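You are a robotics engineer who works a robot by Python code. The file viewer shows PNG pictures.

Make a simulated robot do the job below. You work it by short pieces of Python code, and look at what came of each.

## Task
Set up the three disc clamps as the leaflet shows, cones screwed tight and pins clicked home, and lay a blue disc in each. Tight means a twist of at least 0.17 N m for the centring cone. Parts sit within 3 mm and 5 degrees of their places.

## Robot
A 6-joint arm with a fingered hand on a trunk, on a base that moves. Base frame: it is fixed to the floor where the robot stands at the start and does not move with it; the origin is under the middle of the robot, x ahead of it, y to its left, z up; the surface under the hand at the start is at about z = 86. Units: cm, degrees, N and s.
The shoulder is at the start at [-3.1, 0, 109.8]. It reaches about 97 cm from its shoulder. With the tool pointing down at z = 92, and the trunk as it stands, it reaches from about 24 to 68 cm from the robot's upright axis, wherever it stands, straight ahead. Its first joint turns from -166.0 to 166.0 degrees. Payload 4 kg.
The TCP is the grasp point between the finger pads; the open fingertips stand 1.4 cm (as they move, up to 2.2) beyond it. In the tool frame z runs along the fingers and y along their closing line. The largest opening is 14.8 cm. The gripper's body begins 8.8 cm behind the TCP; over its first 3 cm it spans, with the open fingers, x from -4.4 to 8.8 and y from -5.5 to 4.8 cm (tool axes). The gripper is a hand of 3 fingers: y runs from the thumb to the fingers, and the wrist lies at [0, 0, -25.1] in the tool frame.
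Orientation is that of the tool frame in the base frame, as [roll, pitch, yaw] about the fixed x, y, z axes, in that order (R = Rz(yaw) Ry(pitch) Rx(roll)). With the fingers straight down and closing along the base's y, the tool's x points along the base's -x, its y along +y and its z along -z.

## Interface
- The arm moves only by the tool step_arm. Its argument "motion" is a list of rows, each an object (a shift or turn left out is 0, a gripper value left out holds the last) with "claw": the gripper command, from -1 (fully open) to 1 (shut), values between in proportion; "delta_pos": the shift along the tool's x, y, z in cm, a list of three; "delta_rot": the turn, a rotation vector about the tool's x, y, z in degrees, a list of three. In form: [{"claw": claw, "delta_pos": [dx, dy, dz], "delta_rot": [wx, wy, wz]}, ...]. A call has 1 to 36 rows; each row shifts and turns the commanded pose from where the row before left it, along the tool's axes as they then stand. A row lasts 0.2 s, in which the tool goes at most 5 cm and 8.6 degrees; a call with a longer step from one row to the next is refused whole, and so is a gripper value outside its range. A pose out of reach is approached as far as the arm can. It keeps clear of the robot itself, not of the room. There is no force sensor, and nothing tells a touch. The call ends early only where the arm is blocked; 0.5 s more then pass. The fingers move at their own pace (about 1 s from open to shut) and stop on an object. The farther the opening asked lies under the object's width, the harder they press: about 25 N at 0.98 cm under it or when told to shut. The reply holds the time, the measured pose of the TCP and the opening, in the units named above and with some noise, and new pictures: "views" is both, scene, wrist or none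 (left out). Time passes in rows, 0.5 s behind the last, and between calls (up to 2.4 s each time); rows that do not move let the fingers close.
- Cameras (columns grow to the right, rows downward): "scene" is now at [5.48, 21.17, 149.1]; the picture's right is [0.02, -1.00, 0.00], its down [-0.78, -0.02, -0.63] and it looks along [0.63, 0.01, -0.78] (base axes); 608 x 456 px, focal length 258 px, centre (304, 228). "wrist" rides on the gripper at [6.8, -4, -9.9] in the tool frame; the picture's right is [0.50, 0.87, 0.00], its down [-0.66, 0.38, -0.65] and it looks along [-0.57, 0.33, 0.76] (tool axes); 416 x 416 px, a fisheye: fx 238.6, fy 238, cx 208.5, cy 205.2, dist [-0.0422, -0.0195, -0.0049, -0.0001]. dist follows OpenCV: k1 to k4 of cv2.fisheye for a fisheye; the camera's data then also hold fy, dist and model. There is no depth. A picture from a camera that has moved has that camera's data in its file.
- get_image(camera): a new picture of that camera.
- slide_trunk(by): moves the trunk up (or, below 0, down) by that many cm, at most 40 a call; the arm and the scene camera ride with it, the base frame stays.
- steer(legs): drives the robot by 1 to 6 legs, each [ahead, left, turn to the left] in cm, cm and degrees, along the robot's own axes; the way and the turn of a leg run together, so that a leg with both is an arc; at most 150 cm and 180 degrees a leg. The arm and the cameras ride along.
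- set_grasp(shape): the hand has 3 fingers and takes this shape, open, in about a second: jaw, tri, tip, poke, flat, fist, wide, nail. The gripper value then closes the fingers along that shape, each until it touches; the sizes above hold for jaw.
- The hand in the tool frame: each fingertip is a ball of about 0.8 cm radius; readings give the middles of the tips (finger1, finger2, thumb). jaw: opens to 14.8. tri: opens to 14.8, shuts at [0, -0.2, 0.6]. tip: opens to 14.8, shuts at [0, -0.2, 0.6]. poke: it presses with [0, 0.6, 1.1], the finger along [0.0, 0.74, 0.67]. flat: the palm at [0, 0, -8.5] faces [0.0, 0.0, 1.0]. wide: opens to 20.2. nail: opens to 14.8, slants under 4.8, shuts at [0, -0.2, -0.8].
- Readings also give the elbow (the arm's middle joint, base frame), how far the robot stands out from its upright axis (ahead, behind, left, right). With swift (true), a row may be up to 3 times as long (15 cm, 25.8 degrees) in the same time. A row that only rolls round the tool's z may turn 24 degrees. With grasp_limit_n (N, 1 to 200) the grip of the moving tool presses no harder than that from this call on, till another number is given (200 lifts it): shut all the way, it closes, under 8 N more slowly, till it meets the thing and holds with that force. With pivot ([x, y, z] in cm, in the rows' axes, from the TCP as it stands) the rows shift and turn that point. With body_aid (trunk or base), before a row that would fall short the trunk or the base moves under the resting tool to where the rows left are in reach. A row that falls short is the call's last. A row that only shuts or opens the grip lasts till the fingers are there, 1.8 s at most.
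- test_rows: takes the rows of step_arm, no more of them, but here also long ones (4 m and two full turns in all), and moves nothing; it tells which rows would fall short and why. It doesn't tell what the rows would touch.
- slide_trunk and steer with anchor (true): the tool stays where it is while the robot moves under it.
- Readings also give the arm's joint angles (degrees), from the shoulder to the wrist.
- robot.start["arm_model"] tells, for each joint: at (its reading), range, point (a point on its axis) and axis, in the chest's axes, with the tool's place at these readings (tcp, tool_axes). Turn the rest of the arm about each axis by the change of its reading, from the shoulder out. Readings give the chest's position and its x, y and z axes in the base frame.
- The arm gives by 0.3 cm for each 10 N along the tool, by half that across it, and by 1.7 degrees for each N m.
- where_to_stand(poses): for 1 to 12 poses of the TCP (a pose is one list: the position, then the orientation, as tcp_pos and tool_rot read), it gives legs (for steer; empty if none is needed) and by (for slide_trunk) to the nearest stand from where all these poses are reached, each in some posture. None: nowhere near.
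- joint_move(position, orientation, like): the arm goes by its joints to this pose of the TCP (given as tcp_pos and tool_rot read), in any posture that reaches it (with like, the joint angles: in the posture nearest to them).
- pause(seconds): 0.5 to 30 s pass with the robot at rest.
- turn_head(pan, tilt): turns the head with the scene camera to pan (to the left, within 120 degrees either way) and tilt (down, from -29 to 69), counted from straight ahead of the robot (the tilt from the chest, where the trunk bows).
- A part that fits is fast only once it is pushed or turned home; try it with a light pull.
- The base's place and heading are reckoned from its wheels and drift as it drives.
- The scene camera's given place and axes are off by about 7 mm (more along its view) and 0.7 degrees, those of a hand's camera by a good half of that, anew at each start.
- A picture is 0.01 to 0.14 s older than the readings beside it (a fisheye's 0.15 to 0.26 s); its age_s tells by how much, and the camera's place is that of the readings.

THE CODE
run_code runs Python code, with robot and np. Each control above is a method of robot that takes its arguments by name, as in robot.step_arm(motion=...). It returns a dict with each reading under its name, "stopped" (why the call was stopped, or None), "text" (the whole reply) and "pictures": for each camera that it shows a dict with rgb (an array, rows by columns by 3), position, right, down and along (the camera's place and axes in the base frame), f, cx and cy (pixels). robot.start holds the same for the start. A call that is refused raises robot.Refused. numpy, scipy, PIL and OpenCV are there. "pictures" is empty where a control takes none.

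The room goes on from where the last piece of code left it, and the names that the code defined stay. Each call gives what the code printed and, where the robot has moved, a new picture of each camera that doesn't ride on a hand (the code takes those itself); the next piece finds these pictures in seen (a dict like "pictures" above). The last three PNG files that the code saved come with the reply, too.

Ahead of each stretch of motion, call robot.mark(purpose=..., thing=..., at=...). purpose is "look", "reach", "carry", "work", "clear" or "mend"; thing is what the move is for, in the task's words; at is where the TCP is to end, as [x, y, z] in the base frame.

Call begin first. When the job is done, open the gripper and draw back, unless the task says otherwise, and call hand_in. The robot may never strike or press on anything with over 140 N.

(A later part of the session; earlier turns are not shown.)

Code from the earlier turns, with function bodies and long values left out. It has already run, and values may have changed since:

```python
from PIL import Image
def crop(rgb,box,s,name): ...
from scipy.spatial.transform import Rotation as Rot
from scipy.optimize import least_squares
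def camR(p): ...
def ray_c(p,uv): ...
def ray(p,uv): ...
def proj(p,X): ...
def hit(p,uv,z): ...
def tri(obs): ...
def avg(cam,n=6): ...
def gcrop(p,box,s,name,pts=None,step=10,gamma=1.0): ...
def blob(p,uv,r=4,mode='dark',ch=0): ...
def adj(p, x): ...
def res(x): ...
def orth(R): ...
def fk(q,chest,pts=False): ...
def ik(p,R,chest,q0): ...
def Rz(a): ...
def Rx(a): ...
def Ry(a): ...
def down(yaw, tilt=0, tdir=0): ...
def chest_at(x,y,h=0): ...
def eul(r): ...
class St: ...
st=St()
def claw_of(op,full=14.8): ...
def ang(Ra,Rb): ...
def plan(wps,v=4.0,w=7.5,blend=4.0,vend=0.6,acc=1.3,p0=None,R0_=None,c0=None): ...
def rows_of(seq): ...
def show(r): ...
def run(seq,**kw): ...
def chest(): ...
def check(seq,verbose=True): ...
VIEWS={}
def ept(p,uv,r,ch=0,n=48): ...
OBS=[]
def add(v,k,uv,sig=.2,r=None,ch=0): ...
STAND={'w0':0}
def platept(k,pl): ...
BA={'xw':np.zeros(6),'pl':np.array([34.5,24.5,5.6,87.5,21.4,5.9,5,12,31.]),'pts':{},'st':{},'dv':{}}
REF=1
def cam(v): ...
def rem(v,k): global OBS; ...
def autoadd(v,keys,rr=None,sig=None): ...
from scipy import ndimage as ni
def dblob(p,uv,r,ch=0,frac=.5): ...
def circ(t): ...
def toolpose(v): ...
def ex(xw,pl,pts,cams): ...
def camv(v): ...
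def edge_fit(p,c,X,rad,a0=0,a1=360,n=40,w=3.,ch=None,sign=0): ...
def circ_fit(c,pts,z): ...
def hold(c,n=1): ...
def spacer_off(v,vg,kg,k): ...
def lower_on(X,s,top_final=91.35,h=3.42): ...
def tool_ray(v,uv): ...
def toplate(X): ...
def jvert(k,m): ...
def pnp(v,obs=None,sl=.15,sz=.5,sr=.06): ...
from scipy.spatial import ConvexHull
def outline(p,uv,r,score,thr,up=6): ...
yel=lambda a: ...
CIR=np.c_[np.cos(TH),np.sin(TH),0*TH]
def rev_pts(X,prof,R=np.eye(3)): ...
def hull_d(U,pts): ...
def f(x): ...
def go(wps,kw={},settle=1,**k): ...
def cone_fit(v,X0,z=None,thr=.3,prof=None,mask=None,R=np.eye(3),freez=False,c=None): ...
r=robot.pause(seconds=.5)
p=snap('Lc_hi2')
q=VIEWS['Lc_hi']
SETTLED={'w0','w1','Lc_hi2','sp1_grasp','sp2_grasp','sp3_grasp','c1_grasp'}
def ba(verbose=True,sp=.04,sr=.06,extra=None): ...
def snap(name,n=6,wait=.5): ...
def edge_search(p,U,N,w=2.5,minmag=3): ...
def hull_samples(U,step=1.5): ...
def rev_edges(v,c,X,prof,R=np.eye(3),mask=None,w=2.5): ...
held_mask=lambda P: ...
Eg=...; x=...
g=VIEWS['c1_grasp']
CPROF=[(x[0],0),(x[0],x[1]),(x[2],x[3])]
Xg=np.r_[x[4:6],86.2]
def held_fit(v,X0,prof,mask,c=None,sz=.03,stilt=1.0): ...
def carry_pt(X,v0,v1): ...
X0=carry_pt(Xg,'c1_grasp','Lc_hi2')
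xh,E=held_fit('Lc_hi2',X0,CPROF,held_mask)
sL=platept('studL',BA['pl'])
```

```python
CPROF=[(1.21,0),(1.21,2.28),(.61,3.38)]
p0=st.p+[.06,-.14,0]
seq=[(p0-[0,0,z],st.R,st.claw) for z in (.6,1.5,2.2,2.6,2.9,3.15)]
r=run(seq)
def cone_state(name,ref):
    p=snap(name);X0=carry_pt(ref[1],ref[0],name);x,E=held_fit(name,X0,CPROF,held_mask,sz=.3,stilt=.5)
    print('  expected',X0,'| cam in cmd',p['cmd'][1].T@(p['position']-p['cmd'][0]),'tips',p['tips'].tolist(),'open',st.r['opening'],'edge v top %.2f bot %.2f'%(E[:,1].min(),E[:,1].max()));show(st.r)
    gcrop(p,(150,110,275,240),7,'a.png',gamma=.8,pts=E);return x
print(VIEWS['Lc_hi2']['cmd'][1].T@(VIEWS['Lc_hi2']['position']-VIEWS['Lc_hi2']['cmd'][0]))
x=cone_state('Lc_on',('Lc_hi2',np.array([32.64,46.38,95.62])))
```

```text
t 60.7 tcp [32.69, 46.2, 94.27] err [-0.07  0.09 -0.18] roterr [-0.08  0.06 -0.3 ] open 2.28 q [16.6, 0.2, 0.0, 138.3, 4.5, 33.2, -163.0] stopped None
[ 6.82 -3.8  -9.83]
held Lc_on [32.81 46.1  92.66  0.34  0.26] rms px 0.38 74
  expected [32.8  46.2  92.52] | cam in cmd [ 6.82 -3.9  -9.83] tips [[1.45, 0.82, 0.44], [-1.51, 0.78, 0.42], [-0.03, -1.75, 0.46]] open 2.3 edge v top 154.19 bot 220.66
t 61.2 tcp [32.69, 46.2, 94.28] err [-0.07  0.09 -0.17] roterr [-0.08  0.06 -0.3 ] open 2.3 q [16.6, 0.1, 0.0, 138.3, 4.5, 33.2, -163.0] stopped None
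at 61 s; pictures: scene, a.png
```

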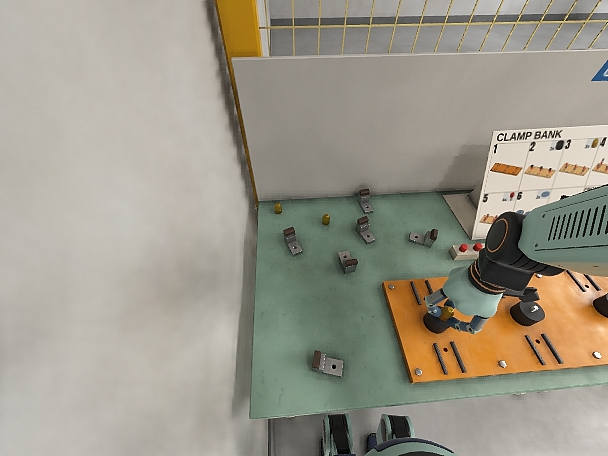

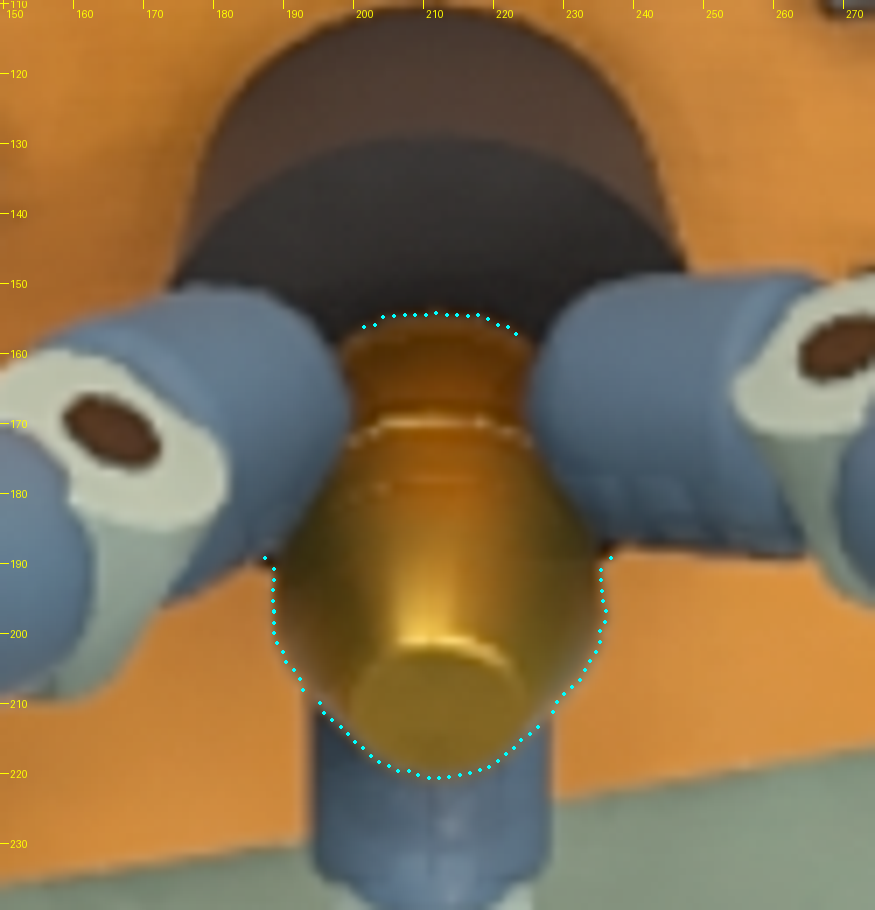

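```python
p0=st.p.copy()
r=run([(p0-[0,0,z],st.R,st.claw) for z in (.15,.3,.4)])
x=cone_state('Lc_on2',('Lc_hi2',np.array([32.64,46.38,95.62])))
```

```text
t 62.0 tcp [32.61, 46.12, 93.93] err [-0.15  0.01 -0.12] roterr [-0.14 -0.02 -0.3 ] open 2.3 q [16.5, 0.6, 0.0, 138.4, 4.5, 32.4, -163.0] stopped None
held Lc_on2 [32.65 46.19 92.37  0.43 -0.05] rms px 0.37 74
  expected [32.65 46.31 92.17] | cam in cmd [ 6.81 -3.73 -9.88] tips [[1.45, 0.82, 0.44], [-1.51, 0.78, 0.42], [-0.03, -1.75, 0.46]] open 2.3 edge v top 154.52 bot 221.09
t 62.5 tcp [32.61, 46.11, 93.93] err [-0.15  0.   -0.12] roterr [-0.14 -0.02 -0.3 ] open 2.3 q [16.5, 0.6, 0.0, 138.5, 4.5, 32.4, -162.9] stopped None
at 63 s; pictures: scene, a.png
```

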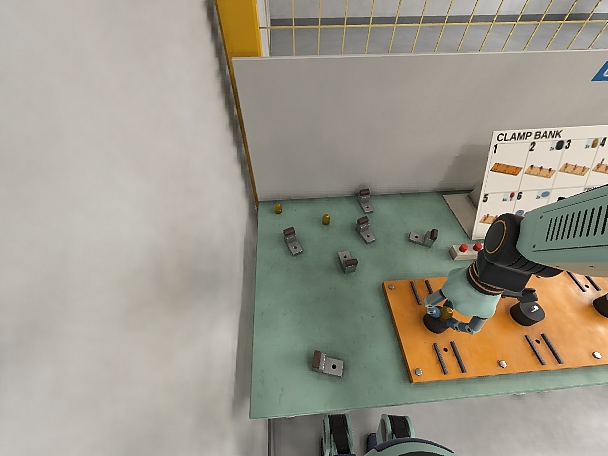

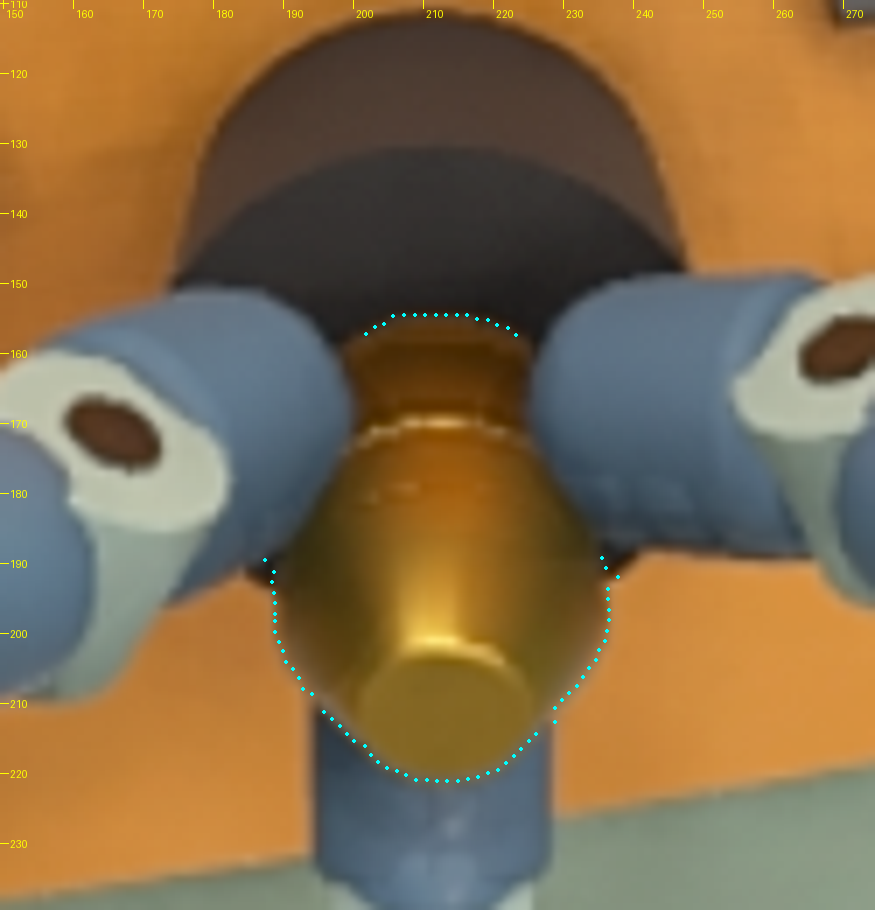

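```python
def spacer_cam(v,k,a=None):
    """camera height and lateral place from the spacer's near edges (top and bottom rim)"""
    c=cam(v);s=platept('stud'+k,BA['pl']);d=c['position']-s;az=np.degrees(np.arctan2(d[1],d[0]))
    Et=edge_fit(VIEWS[v],c,np.r_[s[:2],91.48],2.5,az-50,az+50,n=30,w=3)
    Eb=edge_fit(VIEWS[v],c,np.r_[s[:2],88.0],2.5,az-55,az+55,n=30,w=3)
    return np.median(Et[:,1]),np.median(Eb[:,1])
p0=st.p.copy()
r=run([(p0-[0,0,z],st.R,st.claw) for z in (.15,.3)])
x=cone_state('Lc_on3',('Lc_hi2',np.array([32.64,46.38,95.62])))
def vedge(p,u0,u1,v0,v1):
    g=p['rgb'][v0:v1,u0:u1].astype(float).mean((1,2));d=np.abs(np.diff(g));i=np.argmax(d);k=slice(max(i-2,0),i+3);return v0+.5+(np.arange(len(d))[k]*d[k]).sum()/d[k].sum()
for v in ('Lc_on','Lc_on2','Lc_on3'): print(v,VIEWS[v]['position'],vedge(VIEWS[v],205,216,122,140),vedge(VIEWS[v],205,216,103,118),vedge(VIEWS[v],208,217,216,226))
```

```text
t 63.2 tcp [32.75, 46.15, 93.92] err [-0.01  0.04  0.17] roterr [-0.04 -0.22 -0.1 ] open 2.3 q [16.4, 0.7, 0.0, 138.5, 4.5, 32.2, -162.9] stopped None
held Lc_on3 [32.74 46.23 92.35  0.2  -0.06] rms px 0.44 73
  expected [32.75 46.37 92.06] | cam in cmd [  6.69  -3.75 -10.09] tips [[1.45, 0.82, 0.44], [-1.51, 0.78, 0.42], [0.04, -1.6, 0.49]] open 2.3 edge v top 154.51 bot 222.21
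t 63.7 tcp [32.75, 46.15, 93.92] err [-0.01  0.04  0.17] roterr [-0.12 -0.16 -0.1 ] open 2.3 q [16.4, 0.7, 0.0, 138.5, 4.5, 32.2, -162.8] stopped None
Lc_on [ 31.77  38.31 104.28] 129.08160237388725 110.15511892450878 222.47306397306397
Lc_on2 [ 31.64  38.42 103.93] 130.5779569892473 110.86031820308844 222.9238683127572
Lc_on3 [ 31.73  38.51 103.84] 130.79166666666666 111.3867298578199 220.5845070422535
at 64 s; pictures: scene, a.png
```

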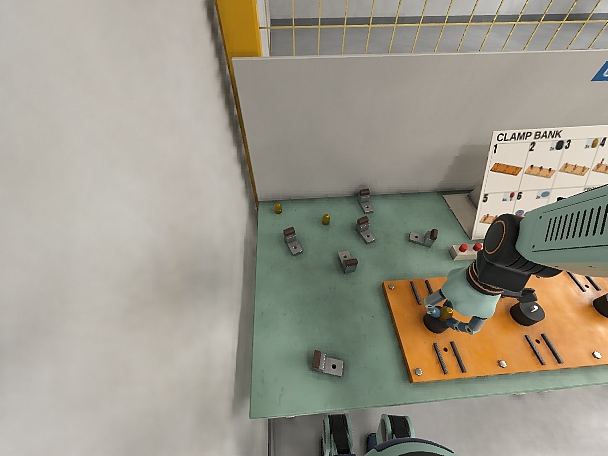

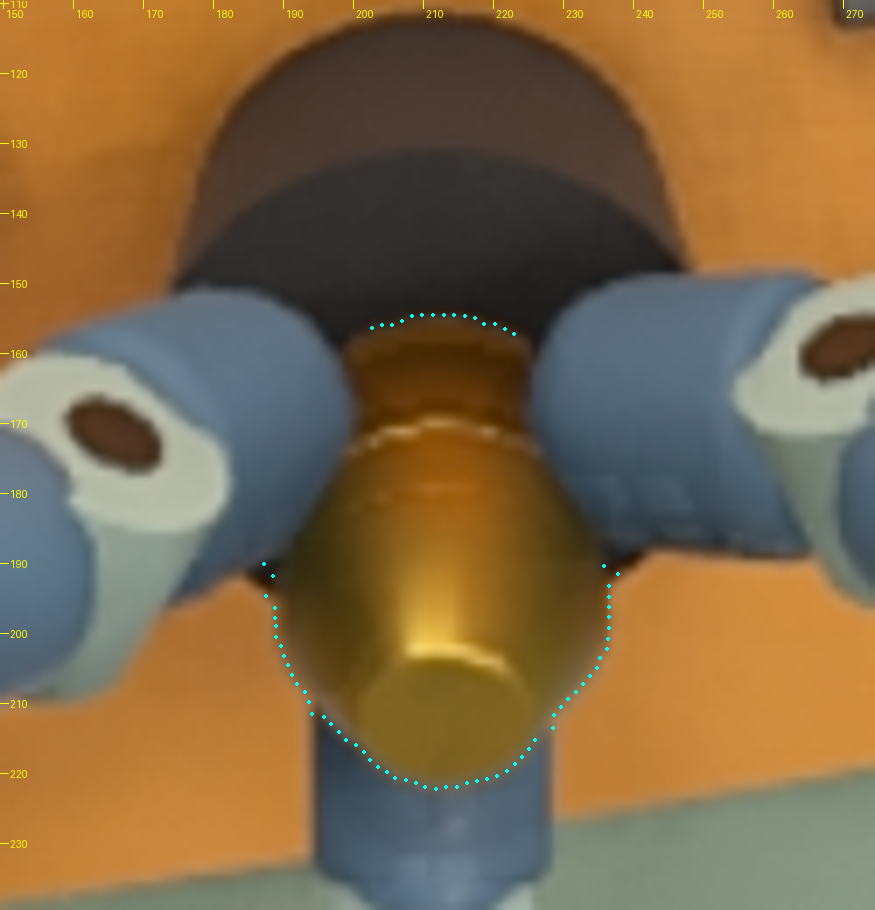

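```python
def rows_of(seq):
    p,R=st.p,st.R;rows=[]
    for p2,R2,c in seq:
        rows.append({'claw':float(c),'delta_pos':[round(float(a),6) for a in R.T@(p2-p)],'delta_rot':[round(float(a),6) for a in np.degrees(Rot.from_matrix(R.T@R2).as_rotvec())]});p,R=p2,R2
    return rows
def roll(total,step=20,p=None,R=None,c=None,ease=True):
    p=st.p if p is None else p;R=st.R if R is None else R;c=st.claw if c is None else c
    n=int(np.ceil(abs(total)/step))+(1 if ease else 0)
    w=np.ones(n)
    if ease and n>2: w[0]=w[-1]=.5
    a=np.cumsum(w)/w.sum()*total
    return [(p.copy(),R@Rz(x),c) for x in a]
robot.mark(purpose='work',thing='centring cone 1',at=[32.72,46.2,93.3])
r=run(roll(160,16))
x=cone_state('Lc_t1',('Lc_hi2',np.array([32.64,46.38,95.62])))
print(st.r['text'])
```

```text
t 66.3 tcp [32.69, 46.15, 93.84] err [-0.07  0.04  0.09] roterr [ 0.07 -0.12 -0.1 ] open 2.32 q [16.6, 0.9, 0.0, 138.5, 4.8, 32.1, -3.3] stopped None
held Lc_t1 [32.68 46.28 92.28 -0.05 -0.27] rms px 0.45 75
  expected [32.71 46.17 92.02] | cam in cmd [  6.93  -4.05 -10.03] tips [[1.45, 0.82, 0.44], [-1.51, 0.78, 0.42], [0.04, -1.6, 0.49]] open 2.32 edge v top 154.58 bot 222.43
t 66.8 tcp [32.69, 46.15, 93.84] err [-0.07  0.04  0.09] roterr [-0.06 -0.19 -0.1 ] open 2.32 q [16.6, 0.9, 0.0, 138.5, 4.8, 32.1, -3.3] stopped None
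clock: 66.8
tcp_pos: [32.69, 46.15, 93.84]
tool_rot: [179.8, 0.0, 72.9]
opening: 2.32
shape: jaw
fingertips: [[1.45, 0.82, 0.44], [-1.51, 0.78, 0.42], [0.04, -1.6, 0.49]]
joint angles: [16.6, 0.9, 0.0, 138.5, 4.8, 32.1, -3.3]
elbow: [12.25, 53.49, 146.05]
trunk travel left (down, up): [-25.0, 6.7]
robot x, y, heading: [5.58, 54.96, 0.4]
stands out: [32.9, 29.3, 33.3, 26.0]
chest position: [-0.48, 54.62, 110.28]
chest axes: [[0.9881, -0.0001, -0.1539], [0.0001, 1.0, -0.0001], [0.1539, 0.0001, 0.9881]]
head pan, tilt: [1.2, 51.1]
at 67 s; pictures: scene, a.png
```

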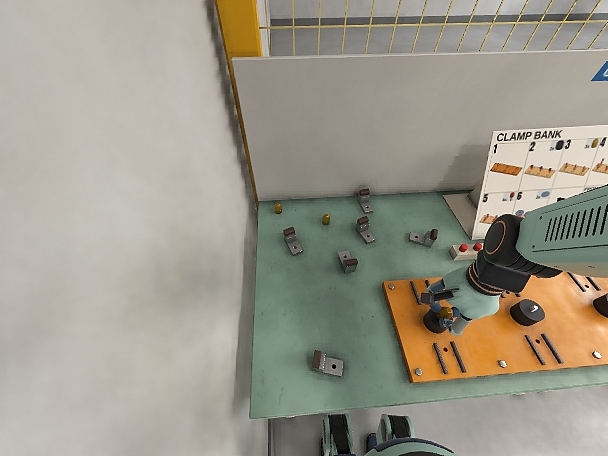

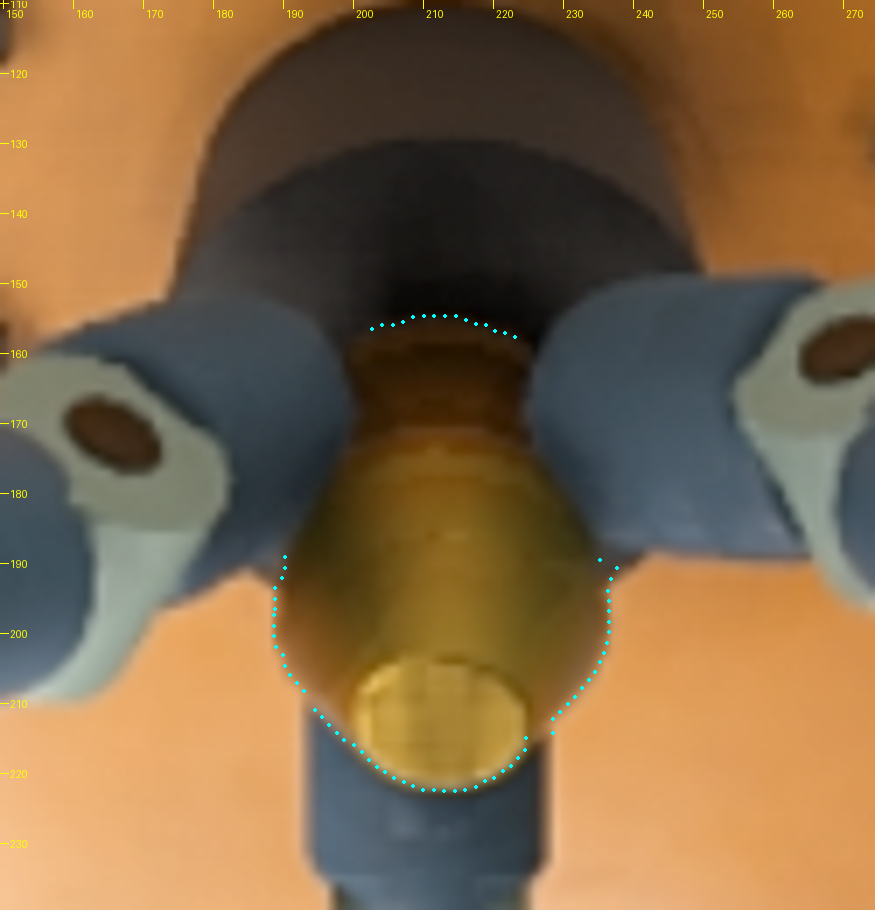

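```python
r=run(roll(167,22))
GRIP=claw_of(1.0);LOOSE=claw_of(3.3)
def stroke(z,xy,total=330,press=.1,limit=15,step=23):
    p=np.r_[xy,z];R=st.R.copy()
    seq=[(st.p.copy(),R,LOOSE),(p,R,LOOSE)] if np.linalg.norm(p-st.p)>1e-6 else [(p,R,LOOSE)]
    seq+=roll(-total,23.5,p=p,R=R,c=LOOSE);R=seq[-1][1]
    seq+=[(p,R,GRIP)]
    run(seq,grasp_limit_n=limit)
    p2=p-[0,0,press]
    return run([(p2,R,GRIP)]+roll(total,step,p=p2,R=R,c=GRIP))
xyL=np.array([32.76,46.15])
r=stroke(93.95,xyL)
x=cone_state('Lc_t2',('Lc_hi2',np.array([32.64,46.38,95.62])))
```

```text
t 68.9 tcp [32.69, 46.14, 93.79] err [-0.07  0.03  0.04] roterr [-0.02 -0.3  -0.1 ] open 2.29 q [16.6, 0.8, 0.0, 138.7, 4.8, 31.8, 163.6] stopped None
t 74.5 tcp [32.71, 46.22, 93.83] err [-0.05  0.07 -0.12] roterr [ 0.03 -0.14 -0.1 ] open 2.4 q [16.6, 0.9, 0.0, 138.6, 4.9, 32.0, -166.4] stopped None
t 79.0 tcp [32.69, 46.23, 93.54] err [-0.07  0.08 -0.31] roterr [-0.09  0.11 -0.1 ] open 2.44 q [16.5, 1.1, 0.0, 138.6, 4.8, 32.1, 163.7] stopped None
held Lc_t2 [32.62 46.13 92.02  0.21 -0.03] rms px 0.42 73
  expected [32.53 46.22 91.83] | cam in cmd [ 6.85 -3.74 -9.73] tips [[1.47, 0.75, 0.4], [-1.47, 0.77, 0.44], [-0.03, -1.67, 0.5]] open 2.44 edge v top 154.50 bot 221.13
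t 79.5 tcp [32.68, 46.23, 93.54] err [-0.08  0.08 -0.31] roterr [-0.09  0.11 -0.1 ] open 2.44 q [16.5, 1.1, 0.0, 138.6, 4.8, 32.0, 163.7] stopped None
at 79 s; pictures: scene, a.png
```

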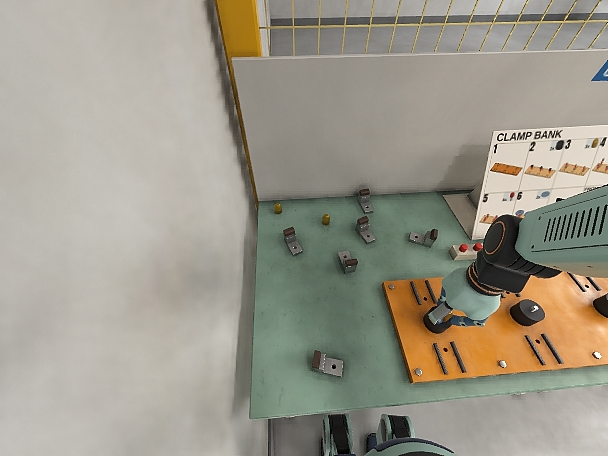

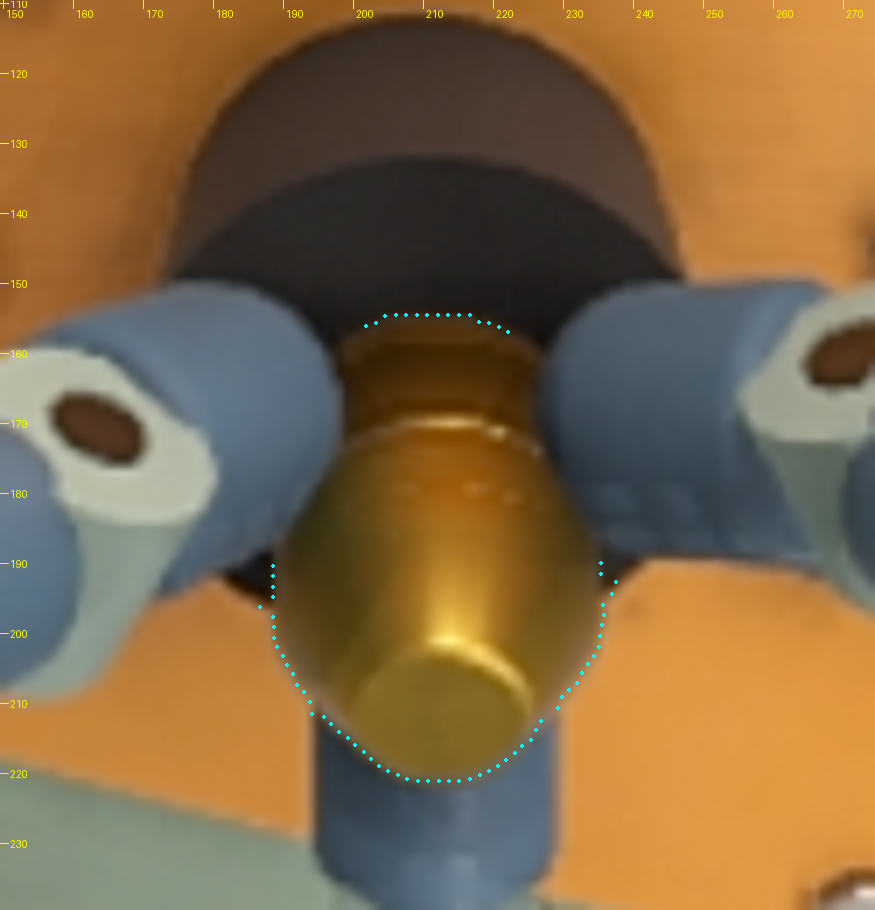

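```python
def plate_T(pl=None):
    pl=BA['pl'] if pl is None else pl
    return np.array([pl[0],pl[1],pl[3]]),Rz(pl[2])
SY={'L':1,'M':0,'R':-1}
def rail_pts(k,sx,sy,rm):
    r0,r1,t0,t1,h=rm;o,R=plate_T()
    return o+np.array([[sx*a,SY[k]*BA['pl'][4]+sy*b,z] for a in(r0,r1) for b in(t0,t1) for z in(0,h)])@R.T
def samp(p,U): return np.stack([ni.map_coordinates(p['rgb'][...,k].astype(float),[U[:,1],U[:,0]],order=1,mode='nearest') for k in range(3)],-1)
def is_orange(a): return (a[:,0]>1.9*a[:,2])&(a[:,0]>1.25*a[:,1])&(a[:,0]>60)
def is_grey(a): return (a[:,2]<1.12*a[:,0]+4)&(a[:,0]<1.75*a[:,2]+22)&(a[:,1]<1.06*a[:,0]+3)
def rail_edges(v,c,ks,rm,w=2.5):
    p=VIEWS[v];out=[]
    for k in ks:
        for sx in(-1,1):
            for sy in(-1,1):
                U=proj(c,rail_pts(k,sx,sy,rm));P,N=hull_samples(U,2.)
                m=(P.min(1)>5)&(P.max(1)<410)&(np.hypot(*(P-208).T)<235);P,N=P[m],N[m]
                if len(P)<4: continue
                E,ok=edge_search(p,P,N,w,minmag=8)
                ok&=is_orange(samp(p,E+2*N))&is_grey(samp(p,E-2*N))
                if ok.sum()>4: out.append(((k,sx,sy),E[ok]))
    return out
RM=np.array([4.55,11.0,1.55,2.1,.5])
vs={'L_hi':'L','L_lo':'L','M_lo':'M','R_lo':'R','Lc_hi2':'L'}
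for it in range(3):
    RE={v:rail_edges(v,camv(v),k,RM,w=3 if it==0 else 2) for v,k in vs.items()}
    def f(x): return np.concatenate([hull_d(proj(camv(v),rail_pts(*key,x)),E) for v in RE for key,E in RE[v]])
    s=least_squares(f,RM,loss='soft_l1',f_scale=.3);RM=s.x;print(RM*10,np.std(s.fun),len(s.fun))
gcrop(VIEWS['Lc_hi2'],(80,70,340,180),5,'a.png',pts=np.vstack([E for k,E in RE['Lc_hi2']]))
gcrop(VIEWS['Lc_t2'],(0,0,416,416),3,'b.png',pts=np.vstack([E for k,E in rail_edges('Lc_t2',cam('Lc_t2'),'LM',RM,w=4)]))
```

```text
[ 44.3  105.04  15.61  22.03   3.09] 0.8247313788128129 827
[ 44.27 104.66  15.88  22.46   4.17] 0.6368173423613513 926
[ 44.25 104.59  15.94  22.6    4.27] 0.6311902655683781 939
at 79 s; pictures: a.png, b.png
```

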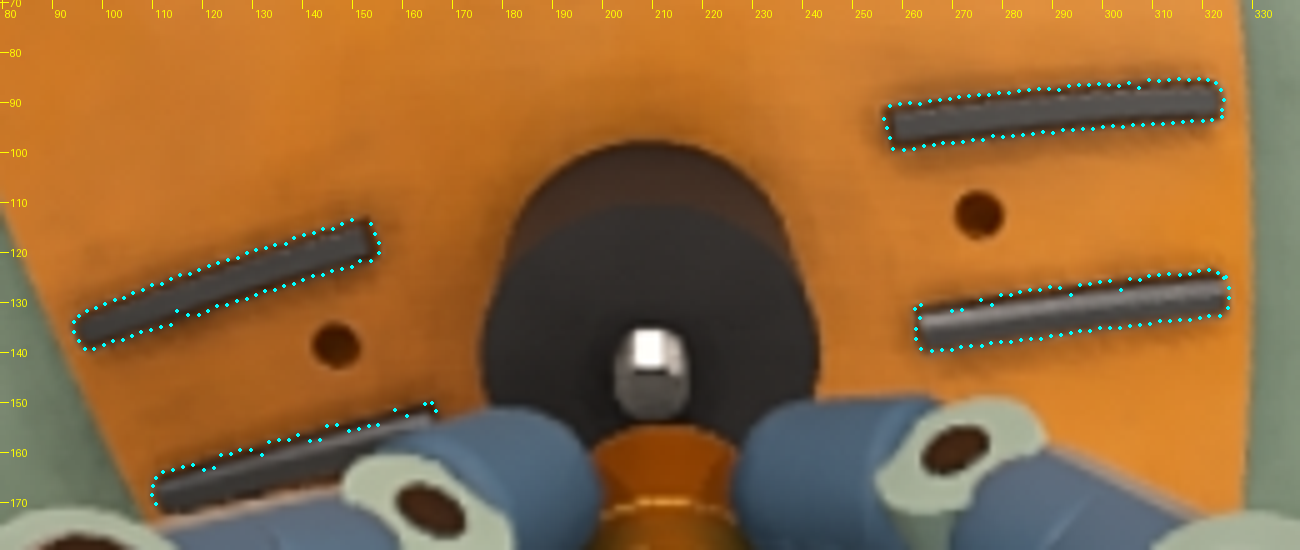

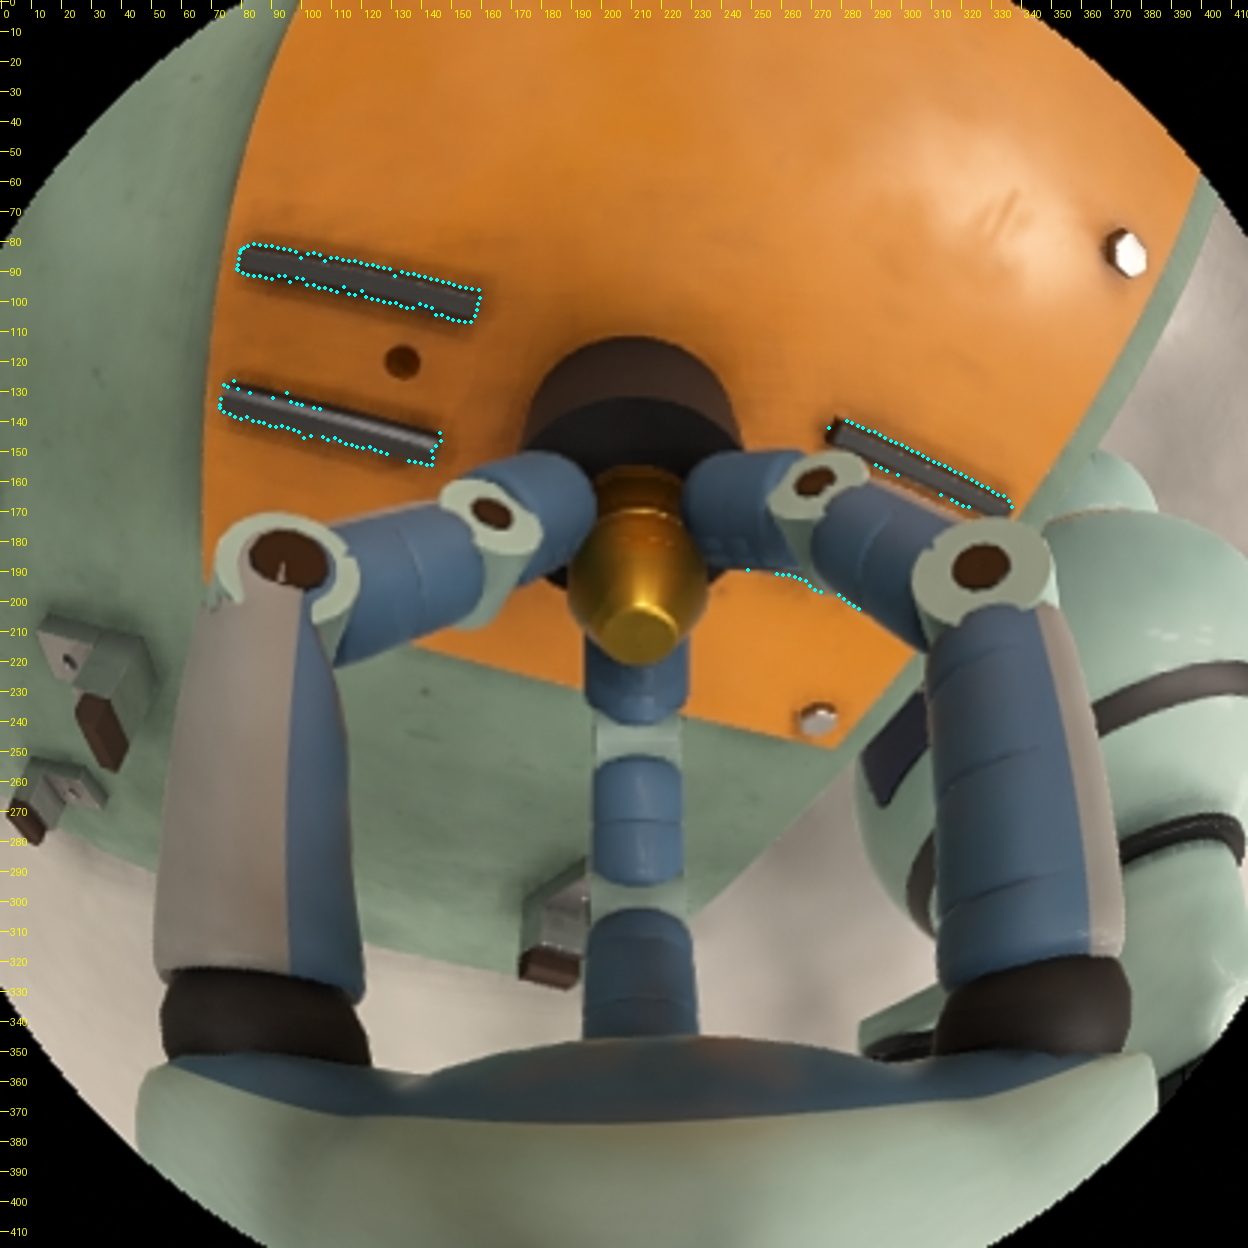

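```python
def line_edges(v,c,A,B,inside,w=2.5):
    t=np.linspace(0,1,120)[:,None];X=A+(B-A)*t;P=proj(c,X);Q=proj(c,X+inside*.05)-P;T=np.gradient(P,axis=0);T/=np.linalg.norm(T,axis=1)[:,None]+1e-9
    N=-(Q-(Q*T).sum(1)[:,None]*T);N/=np.linalg.norm(N,axis=1)[:,None]+1e-9
    m=(P.min(1)>6)&(P.max(1)<409)&(np.hypot(*(P-208).T)<225)&(np.linalg.norm(X-c['position'],axis=1)<32)
    if m.sum()<3: return np.zeros((0,2))
    p=VIEWS[v];E,ok=edge_search(p,P[m],N[m],w,minmag=5);N=N[m]
    a=samp(p,E-3*N);b=samp(p,E+3*N)
    ok&=(a[:,0]>1.2*a[:,1])&(a[:,0]>1.4*a[:,2])&(b[:,1]>1.04*b[:,0])&(b[:,1]>1.04*b[:,2])&(b[:,1]<1.4*b[:,0])
    return E[ok]
def line_d(c,A,B,E):
    n=np.cross(A-c['position'],B-c['position']);n/=np.linalg.norm(n)
    return np.array([ray(c,e)@n for e in E])*238
def rays(c,E):
    x=(E[:,0]-c['cx'])/c['f'];y=(E[:,1]-c['cy'])/c['fy'];td=np.hypot(x,y);k=c['dist'];t=td.copy()
    for i in range(8): t-=(t*(1+k[0]*t**2+k[1]*t**4+k[2]*t**6+k[3]*t**8)-td)/(1+3*k[0]*t**2+5*k[1]*t**4+7*k[2]*t**6+9*k[3]*t**8)
    s=np.sin(t)/np.maximum(td,1e-9);return np.c_[x*s,y*s,np.cos(t)]@camR(c).T
def line_d(c,A,B,E):
    n=np.cross(A-c['position'],B-c['position']);n/=np.linalg.norm(n);return rays(c,E)@n*238
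def plate_pose(v,ks,holes=(),sp=.15,sr=.1,verbose=True,draw=None,w0=3.5,skip=()):
    c0=cam(v);x=np.zeros(6);o,R=plate_T();hx,hy=BA['pl'][7:9]
    C=[o+R@[a*hx,b*hy,0] for a,b in((-1,-1),(1,-1),(1,1),(-1,1))];INS=[R@a for a in([0,1,0],[-1,0,0],[0,-1,0],[1,0,0])]
    def mk(x):
        c=adj(c0,np.r_[0,0,0,x[3:]]);c['position']=c0['position']+x[:3];return c
    for it in range(3):
        c=mk(x);w=w0 if it==0 else 2.
        RE=[(k,E) for k,E in rail_edges(v,c,ks,RM,w) if k[:2] not in skip]
        LE=[(C[i],C[(i+1)%4],line_edges(v,c,C[i],C[(i+1)%4],INS[i],w)) for i in range(4) if (c['position']-C[i])@INS[i]>0]
        LE=[l for l in LE if len(l[2])>3]
        HE=[]
        for k in holes:
            X=platept(k,BA['pl']);uv=proj(c,X);u=dblob(VIEWS[v],uv,int(238*.45/np.linalg.norm(X-c['position'])+3.5));HE.append((X,u))
        def f(x):
            c=mk(x);r=[hull_d(proj(c,rail_pts(*k,RM)),E)/1.2 for k,E in RE]+[line_d(c,A,B,E)/1.0 for A,B,E in LE]+[(proj(c,X)-u)/.2 for X,u in HE]
            return np.concatenate(r+[x[:3]/sp,x[3:]/sr])
        s=least_squares(f,x,loss='cauchy',f_scale=.7);x=s.x
    if verbose: print('plate_pose',v,x,'n',sum(len(E) for k,E in RE),sum(len(l[2]) for l in LE),'med %.2f'%np.median(np.abs(s.fun)),[proj(mk(x),X)-u for X,u in HE])
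    if draw: gcrop(VIEWS[v],(0,0,416,416),3,draw,pts=np.vstack([E for k,E in RE]+[l[2] for l in LE]+[u[None] for X,u in HE]),step=20)
    return mk(x)
def cone_height(v,k,c=None):
    c=c or plate_pose(v,k,verbose=False);s=platept('stud'+k,BA['pl']);z=c['position'][2]-11.75
    for it in range(3):
        E=rev_edges(v,c,np.r_[s[:2],z],CPROF,mask=held_mask,w=4 if it==0 else 2)
        z=least_squares(lambda z:hull_d(proj(c,rev_pts(np.r_[s[:2],z],CPROF)),E),[z],loss='soft_l1',f_scale=.3).x[0]
    print(v,'cone bottom z %.3f'%z,'cam',c['position'],'given',cam(v)['position'],'yaw corr %.2f'%np.degrees(Rot.from_matrix(camR(c)@camR(cam(v)).T).as_rotvec()[2]));return z
for v in ('Lc_on','Lc_on2','Lc_on3','Lc_t1','Lc_t2'): cone_height(v,'L')
robot.mark(purpose='work',thing='centring cone 1',at=[32.72,46.2,93.3])
r=stroke(93.72,xyL,press=.15)
p=snap('Lc_t3');cone_height('Lc_t3','L');show(st.r);gcrop(p,(150,110,275,240),7,'a.png',gamma=.8)
```

```text
Lc_on cone bottom z 92.508 cam [ 31.96  38.65 104.18] given [ 32.07  38.59 104.28] yaw corr 0.07
Lc_on2 cone bottom z 92.242 cam [ 31.98  38.69 103.84] given [ 31.94  38.7  103.93] yaw corr -0.03
Lc_on3 cone bottom z 92.248 cam [ 32.    38.72 103.78] given [ 32.03  38.79 103.84] yaw corr -0.02
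Lc_t1 cone bottom z 92.183 cam [ 30.78  53.51 103.73] given [ 30.74  53.55 103.78] yaw corr -0.06
Lc_t2 cone bottom z 91.984 cam [ 36.23  39.53 103.54] given [ 36.1   39.46 103.58] yaw corr -0.04
t 85.4 tcp [32.72, 46.21, 93.67] err [-0.04  0.06 -0.05] roterr [0.19 0.11 0.  ] open 2.44 q [16.5, 1.3, 0.0, 138.5, 4.9, 32.0, -166.5] stopped None
t 89.3 tcp [32.78, 46.15, 93.5] err [ 0.02  0.   -0.07] roterr [ 0.21  0.09 -0.3 ] open 2.4 q [16.6, 1.4, 0.0, 138.6, 5.1, 31.6, 163.5] stopped None
Lc_t3 cone bottom z 91.841 cam [ 36.25  39.53 103.34] given [ 36.18  39.53 103.4 ] yaw corr -0.01
t 89.8 tcp [32.77, 46.15, 93.52] err [ 0.01  0.   -0.05] roterr [ 0.2  -0.01  0.1 ] open 2.36 q [16.6, 1.4, 0.0, 138.6, 5.1, 31.6, 163.3] stopped None
at 90 s; pictures: scene, a.png
```

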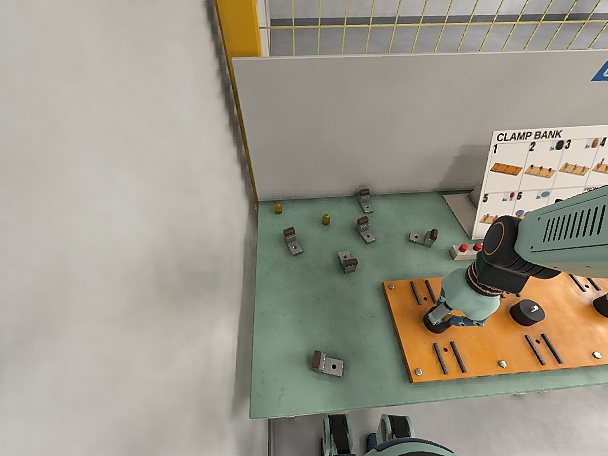

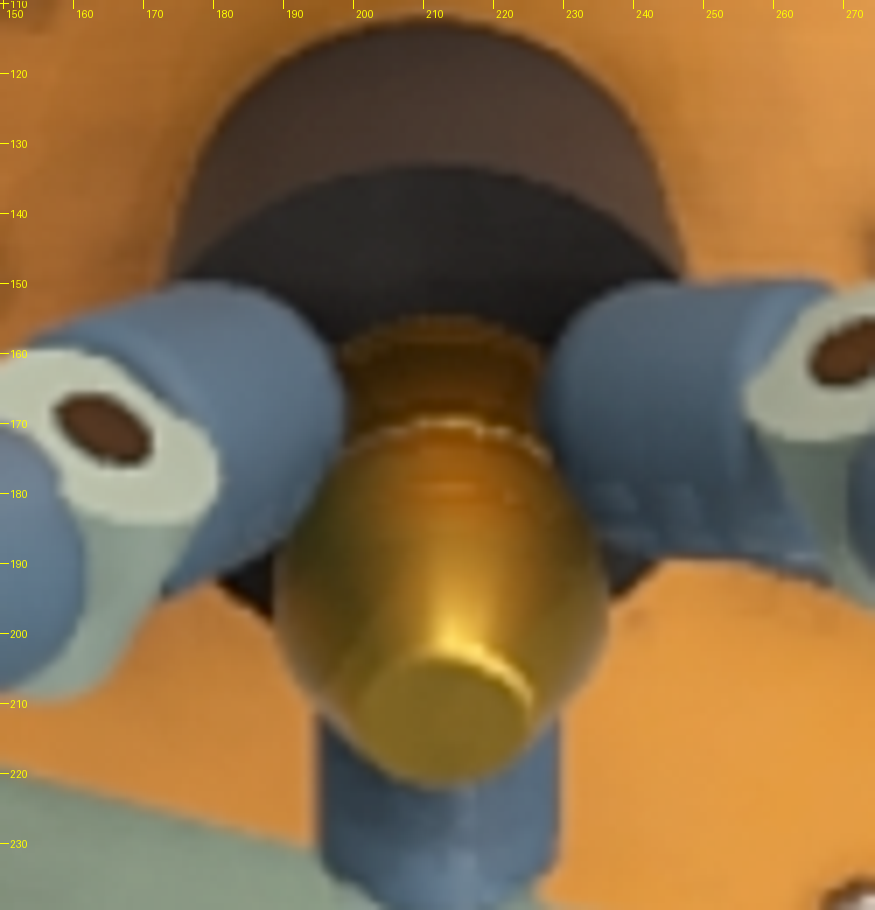

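```python
def yaw_lag(v,c):
    # hand yaw from the picture against the commanded yaw (+ = hand lags a clockwise turn)
    Rm=VIEWS[v]['cmd'][1]@MOUNT
    return np.degrees(Rot.from_matrix(camR(c)@Rm.T).as_rotvec()[2])
MOUNT=VIEWS['w1']['cmd'][1].T@camR(cam('w1'))
def report(v,k):
    c=plate_pose(v,k,verbose=False,sr=.3);z=cone_height(v,k,c);print('   yaw lag %.2f'%yaw_lag(v,c),'caps',dblob(VIEWS[v],(165,171),10),dblob(VIEWS[v],(271,160),10));return z
for v in ('Lc_on3','Lc_t1','Lc_t2','Lc_t3'): report(v,'L')
r=stroke(93.6,xyL,press=.12)
p=snap('Lc_t4');z=report('Lc_t4','L')
if z>91.66 and z<91.78:
    r=stroke(93.47,xyL,press=.12)
    p=snap('Lc_t5');z=report('Lc_t5','L')
gcrop(p,(150,110,275,240),7,'a.png',gamma=.8)
```

```text
Lc_on3 cone bottom z 92.240 cam [ 31.96  38.71 103.78] given [ 32.03  38.79 103.84] yaw corr -0.07
   yaw lag -0.29 caps [165.92 171.72] [270.32 159.18]
Lc_t1 cone bottom z 92.187 cam [ 30.81  53.5  103.73] given [ 30.74  53.55 103.78] yaw corr -0.06
   yaw lag -0.28 caps [165.78 171.79] [270.28 159.47]
Lc_t2 cone bottom z 91.975 cam [ 36.24  39.53 103.54] given [ 36.1   39.46 103.58] yaw corr -0.04
   yaw lag -0.13 caps [163.65 170.79] [271.01 160.25]
Lc_t3 cone bottom z 91.836 cam [ 36.25  39.52 103.34] given [ 36.18  39.53 103.4 ] yaw corr -0.01
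   yaw lag -0.09 caps [164.45 170.92] [271.56 159.95]
t 95.5 tcp [32.82, 46.12, 93.49] err [ 0.06 -0.03 -0.11] roterr [ 0.11  0.17 -0.1 ] open 2.18 q [16.6, 1.6, 0.0, 138.4, 5.0, 31.8, -166.4] stopped None
t 99.3 tcp [32.73, 46.17, 93.33] err [-0.03  0.02 -0.15] roterr [ 0.09 -0.11 -0.1 ] open 2.17 q [16.6, 1.5, 0.0, 138.8, 5.1, 31.2, 163.3] stopped None
Lc_t4 cone bottom z 91.687 cam [ 36.26  39.51 103.21] given [ 36.22  39.43 103.31] yaw corr -0.04
   yaw lag -0.11 caps [166.44 171.53] [270.86 159.95]
t 105.5 tcp [32.71, 46.19, 93.32] err [-0.05  0.04 -0.15] roterr [ 0.14  0.03 -0.3 ] open 1.93 q [16.6, 1.7, 0.0, 138.6, 5.2, 31.5, -166.5] stopped None
t 109.4 tcp [33.0, 45.69, 93.2] err [ 0.24 -0.46 -0.15] roterr [-0.03 -0.4  -0.3 ] open 1.37 q [17.1, 1.8, 0.0, 138.7, 5.1, 30.6, 163.1] stopped None
Lc_t5 cone bottom z 91.609 cam [ 36.33  38.99 103.13] given [ 36.37  39.   103.07] yaw corr 0.06
   yaw lag -0.29 caps [169.83 173.04] [270.97 164.45]
at 110 s; pictures: scene, a.png
```

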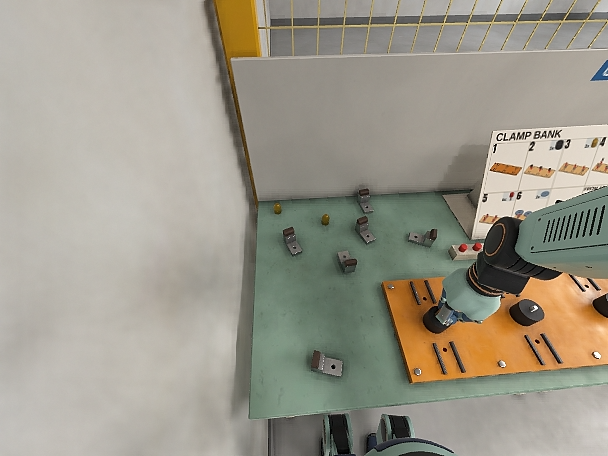

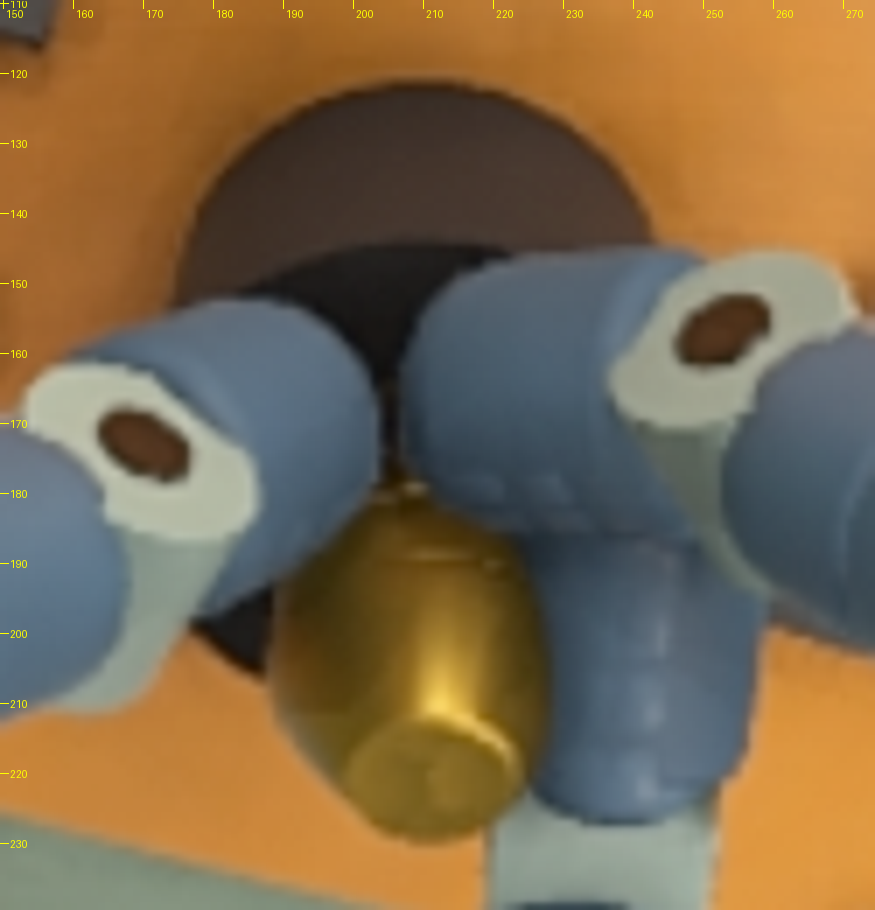

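```python
print(st.r['text'])
for v in ('Lc_t2','Lc_t3','Lc_t4','Lc_t5'): print(v,VIEWS[v]['tips'].tolist())
ims=[gcrop(VIEWS[v],(30,100,390,380),2,None,gamma=.8,step=20) for v in ('Lc_t1','Lc_t3','Lc_t4','Lc_t5')]
W_=Image.new('RGB',(1440,1120))
for i,im in enumerate(ims): W_.paste(im,((i%2)*720,(i//2)*560))
W_.save('a.png')
c=plate_pose('Lc_t5','L',sr=.3)
s=platept('studL',BA['pl'])
m5=lambda P:(P[:,1]>198)&(P[:,0]<222)
z=91.55
for it in range(3):
    E=rev_edges('Lc_t5',c,np.r_[s[:2],z],CPROF,mask=m5,w=3)
    z=least_squares(lambda z:hull_d(proj(c,rev_pts(np.r_[s[:2],z],CPROF)),E),[z],loss='soft_l1',f_scale=.3).x[0]
print(z)
gcrop(VIEWS['Lc_t5'],(150,110,275,240),7,'b.png',gamma=.8,pts=E)
```

```text
clock: 109.9
tcp_pos: [33.01, 45.69, 93.22]
tool_rot: [-179.6, 0.0, -94.2]
opening: 1.32
shape: jaw
fingertips: [[1.23, -0.12, 0.33], [0.92, 0.96, -0.35], [0.02, -1.36, 0.56]]
joint angles: [17.0, 1.8, 0.0, 138.7, 5.0, 30.7, 163.2]
elbow: [12.79, 53.24, 146.06]
trunk travel left (down, up): [-25.0, 6.7]
robot x, y, heading: [5.58, 54.96, 0.4]
stands out: [33.5, 29.3, 33.0, 26.0]
chest position: [-0.48, 54.52, 110.34]
chest axes: [[0.988, 0.0001, -0.1543], [0.0001, 1.0, 0.0017], [0.1543, -0.0017, 0.988]]
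head pan, tilt: [1.2, 51.1]
Lc_t2 [[1.47, 0.75, 0.4], [-1.47, 0.77, 0.44], [-0.03, -1.67, 0.5]]
Lc_t3 [[1.43, 0.92, 0.38], [-1.47, 0.97, 0.49], [0.11, -1.69, 0.48]]
Lc_t4 [[1.47, 0.79, 0.57], [-1.44, 0.71, 0.5], [0.02, -1.58, 0.61]]
Lc_t5 [[1.23, -0.12, 0.33], [0.92, 0.96, -0.35], [0.02, -1.36, 0.56]]
plate_pose Lc_t5 [-0.04 -0.01  0.06 -0.16  0.02 -0.06] n 191 128 med 0.21 []
91.61229336136849
at 110 s; pictures: a.png, b.png
```

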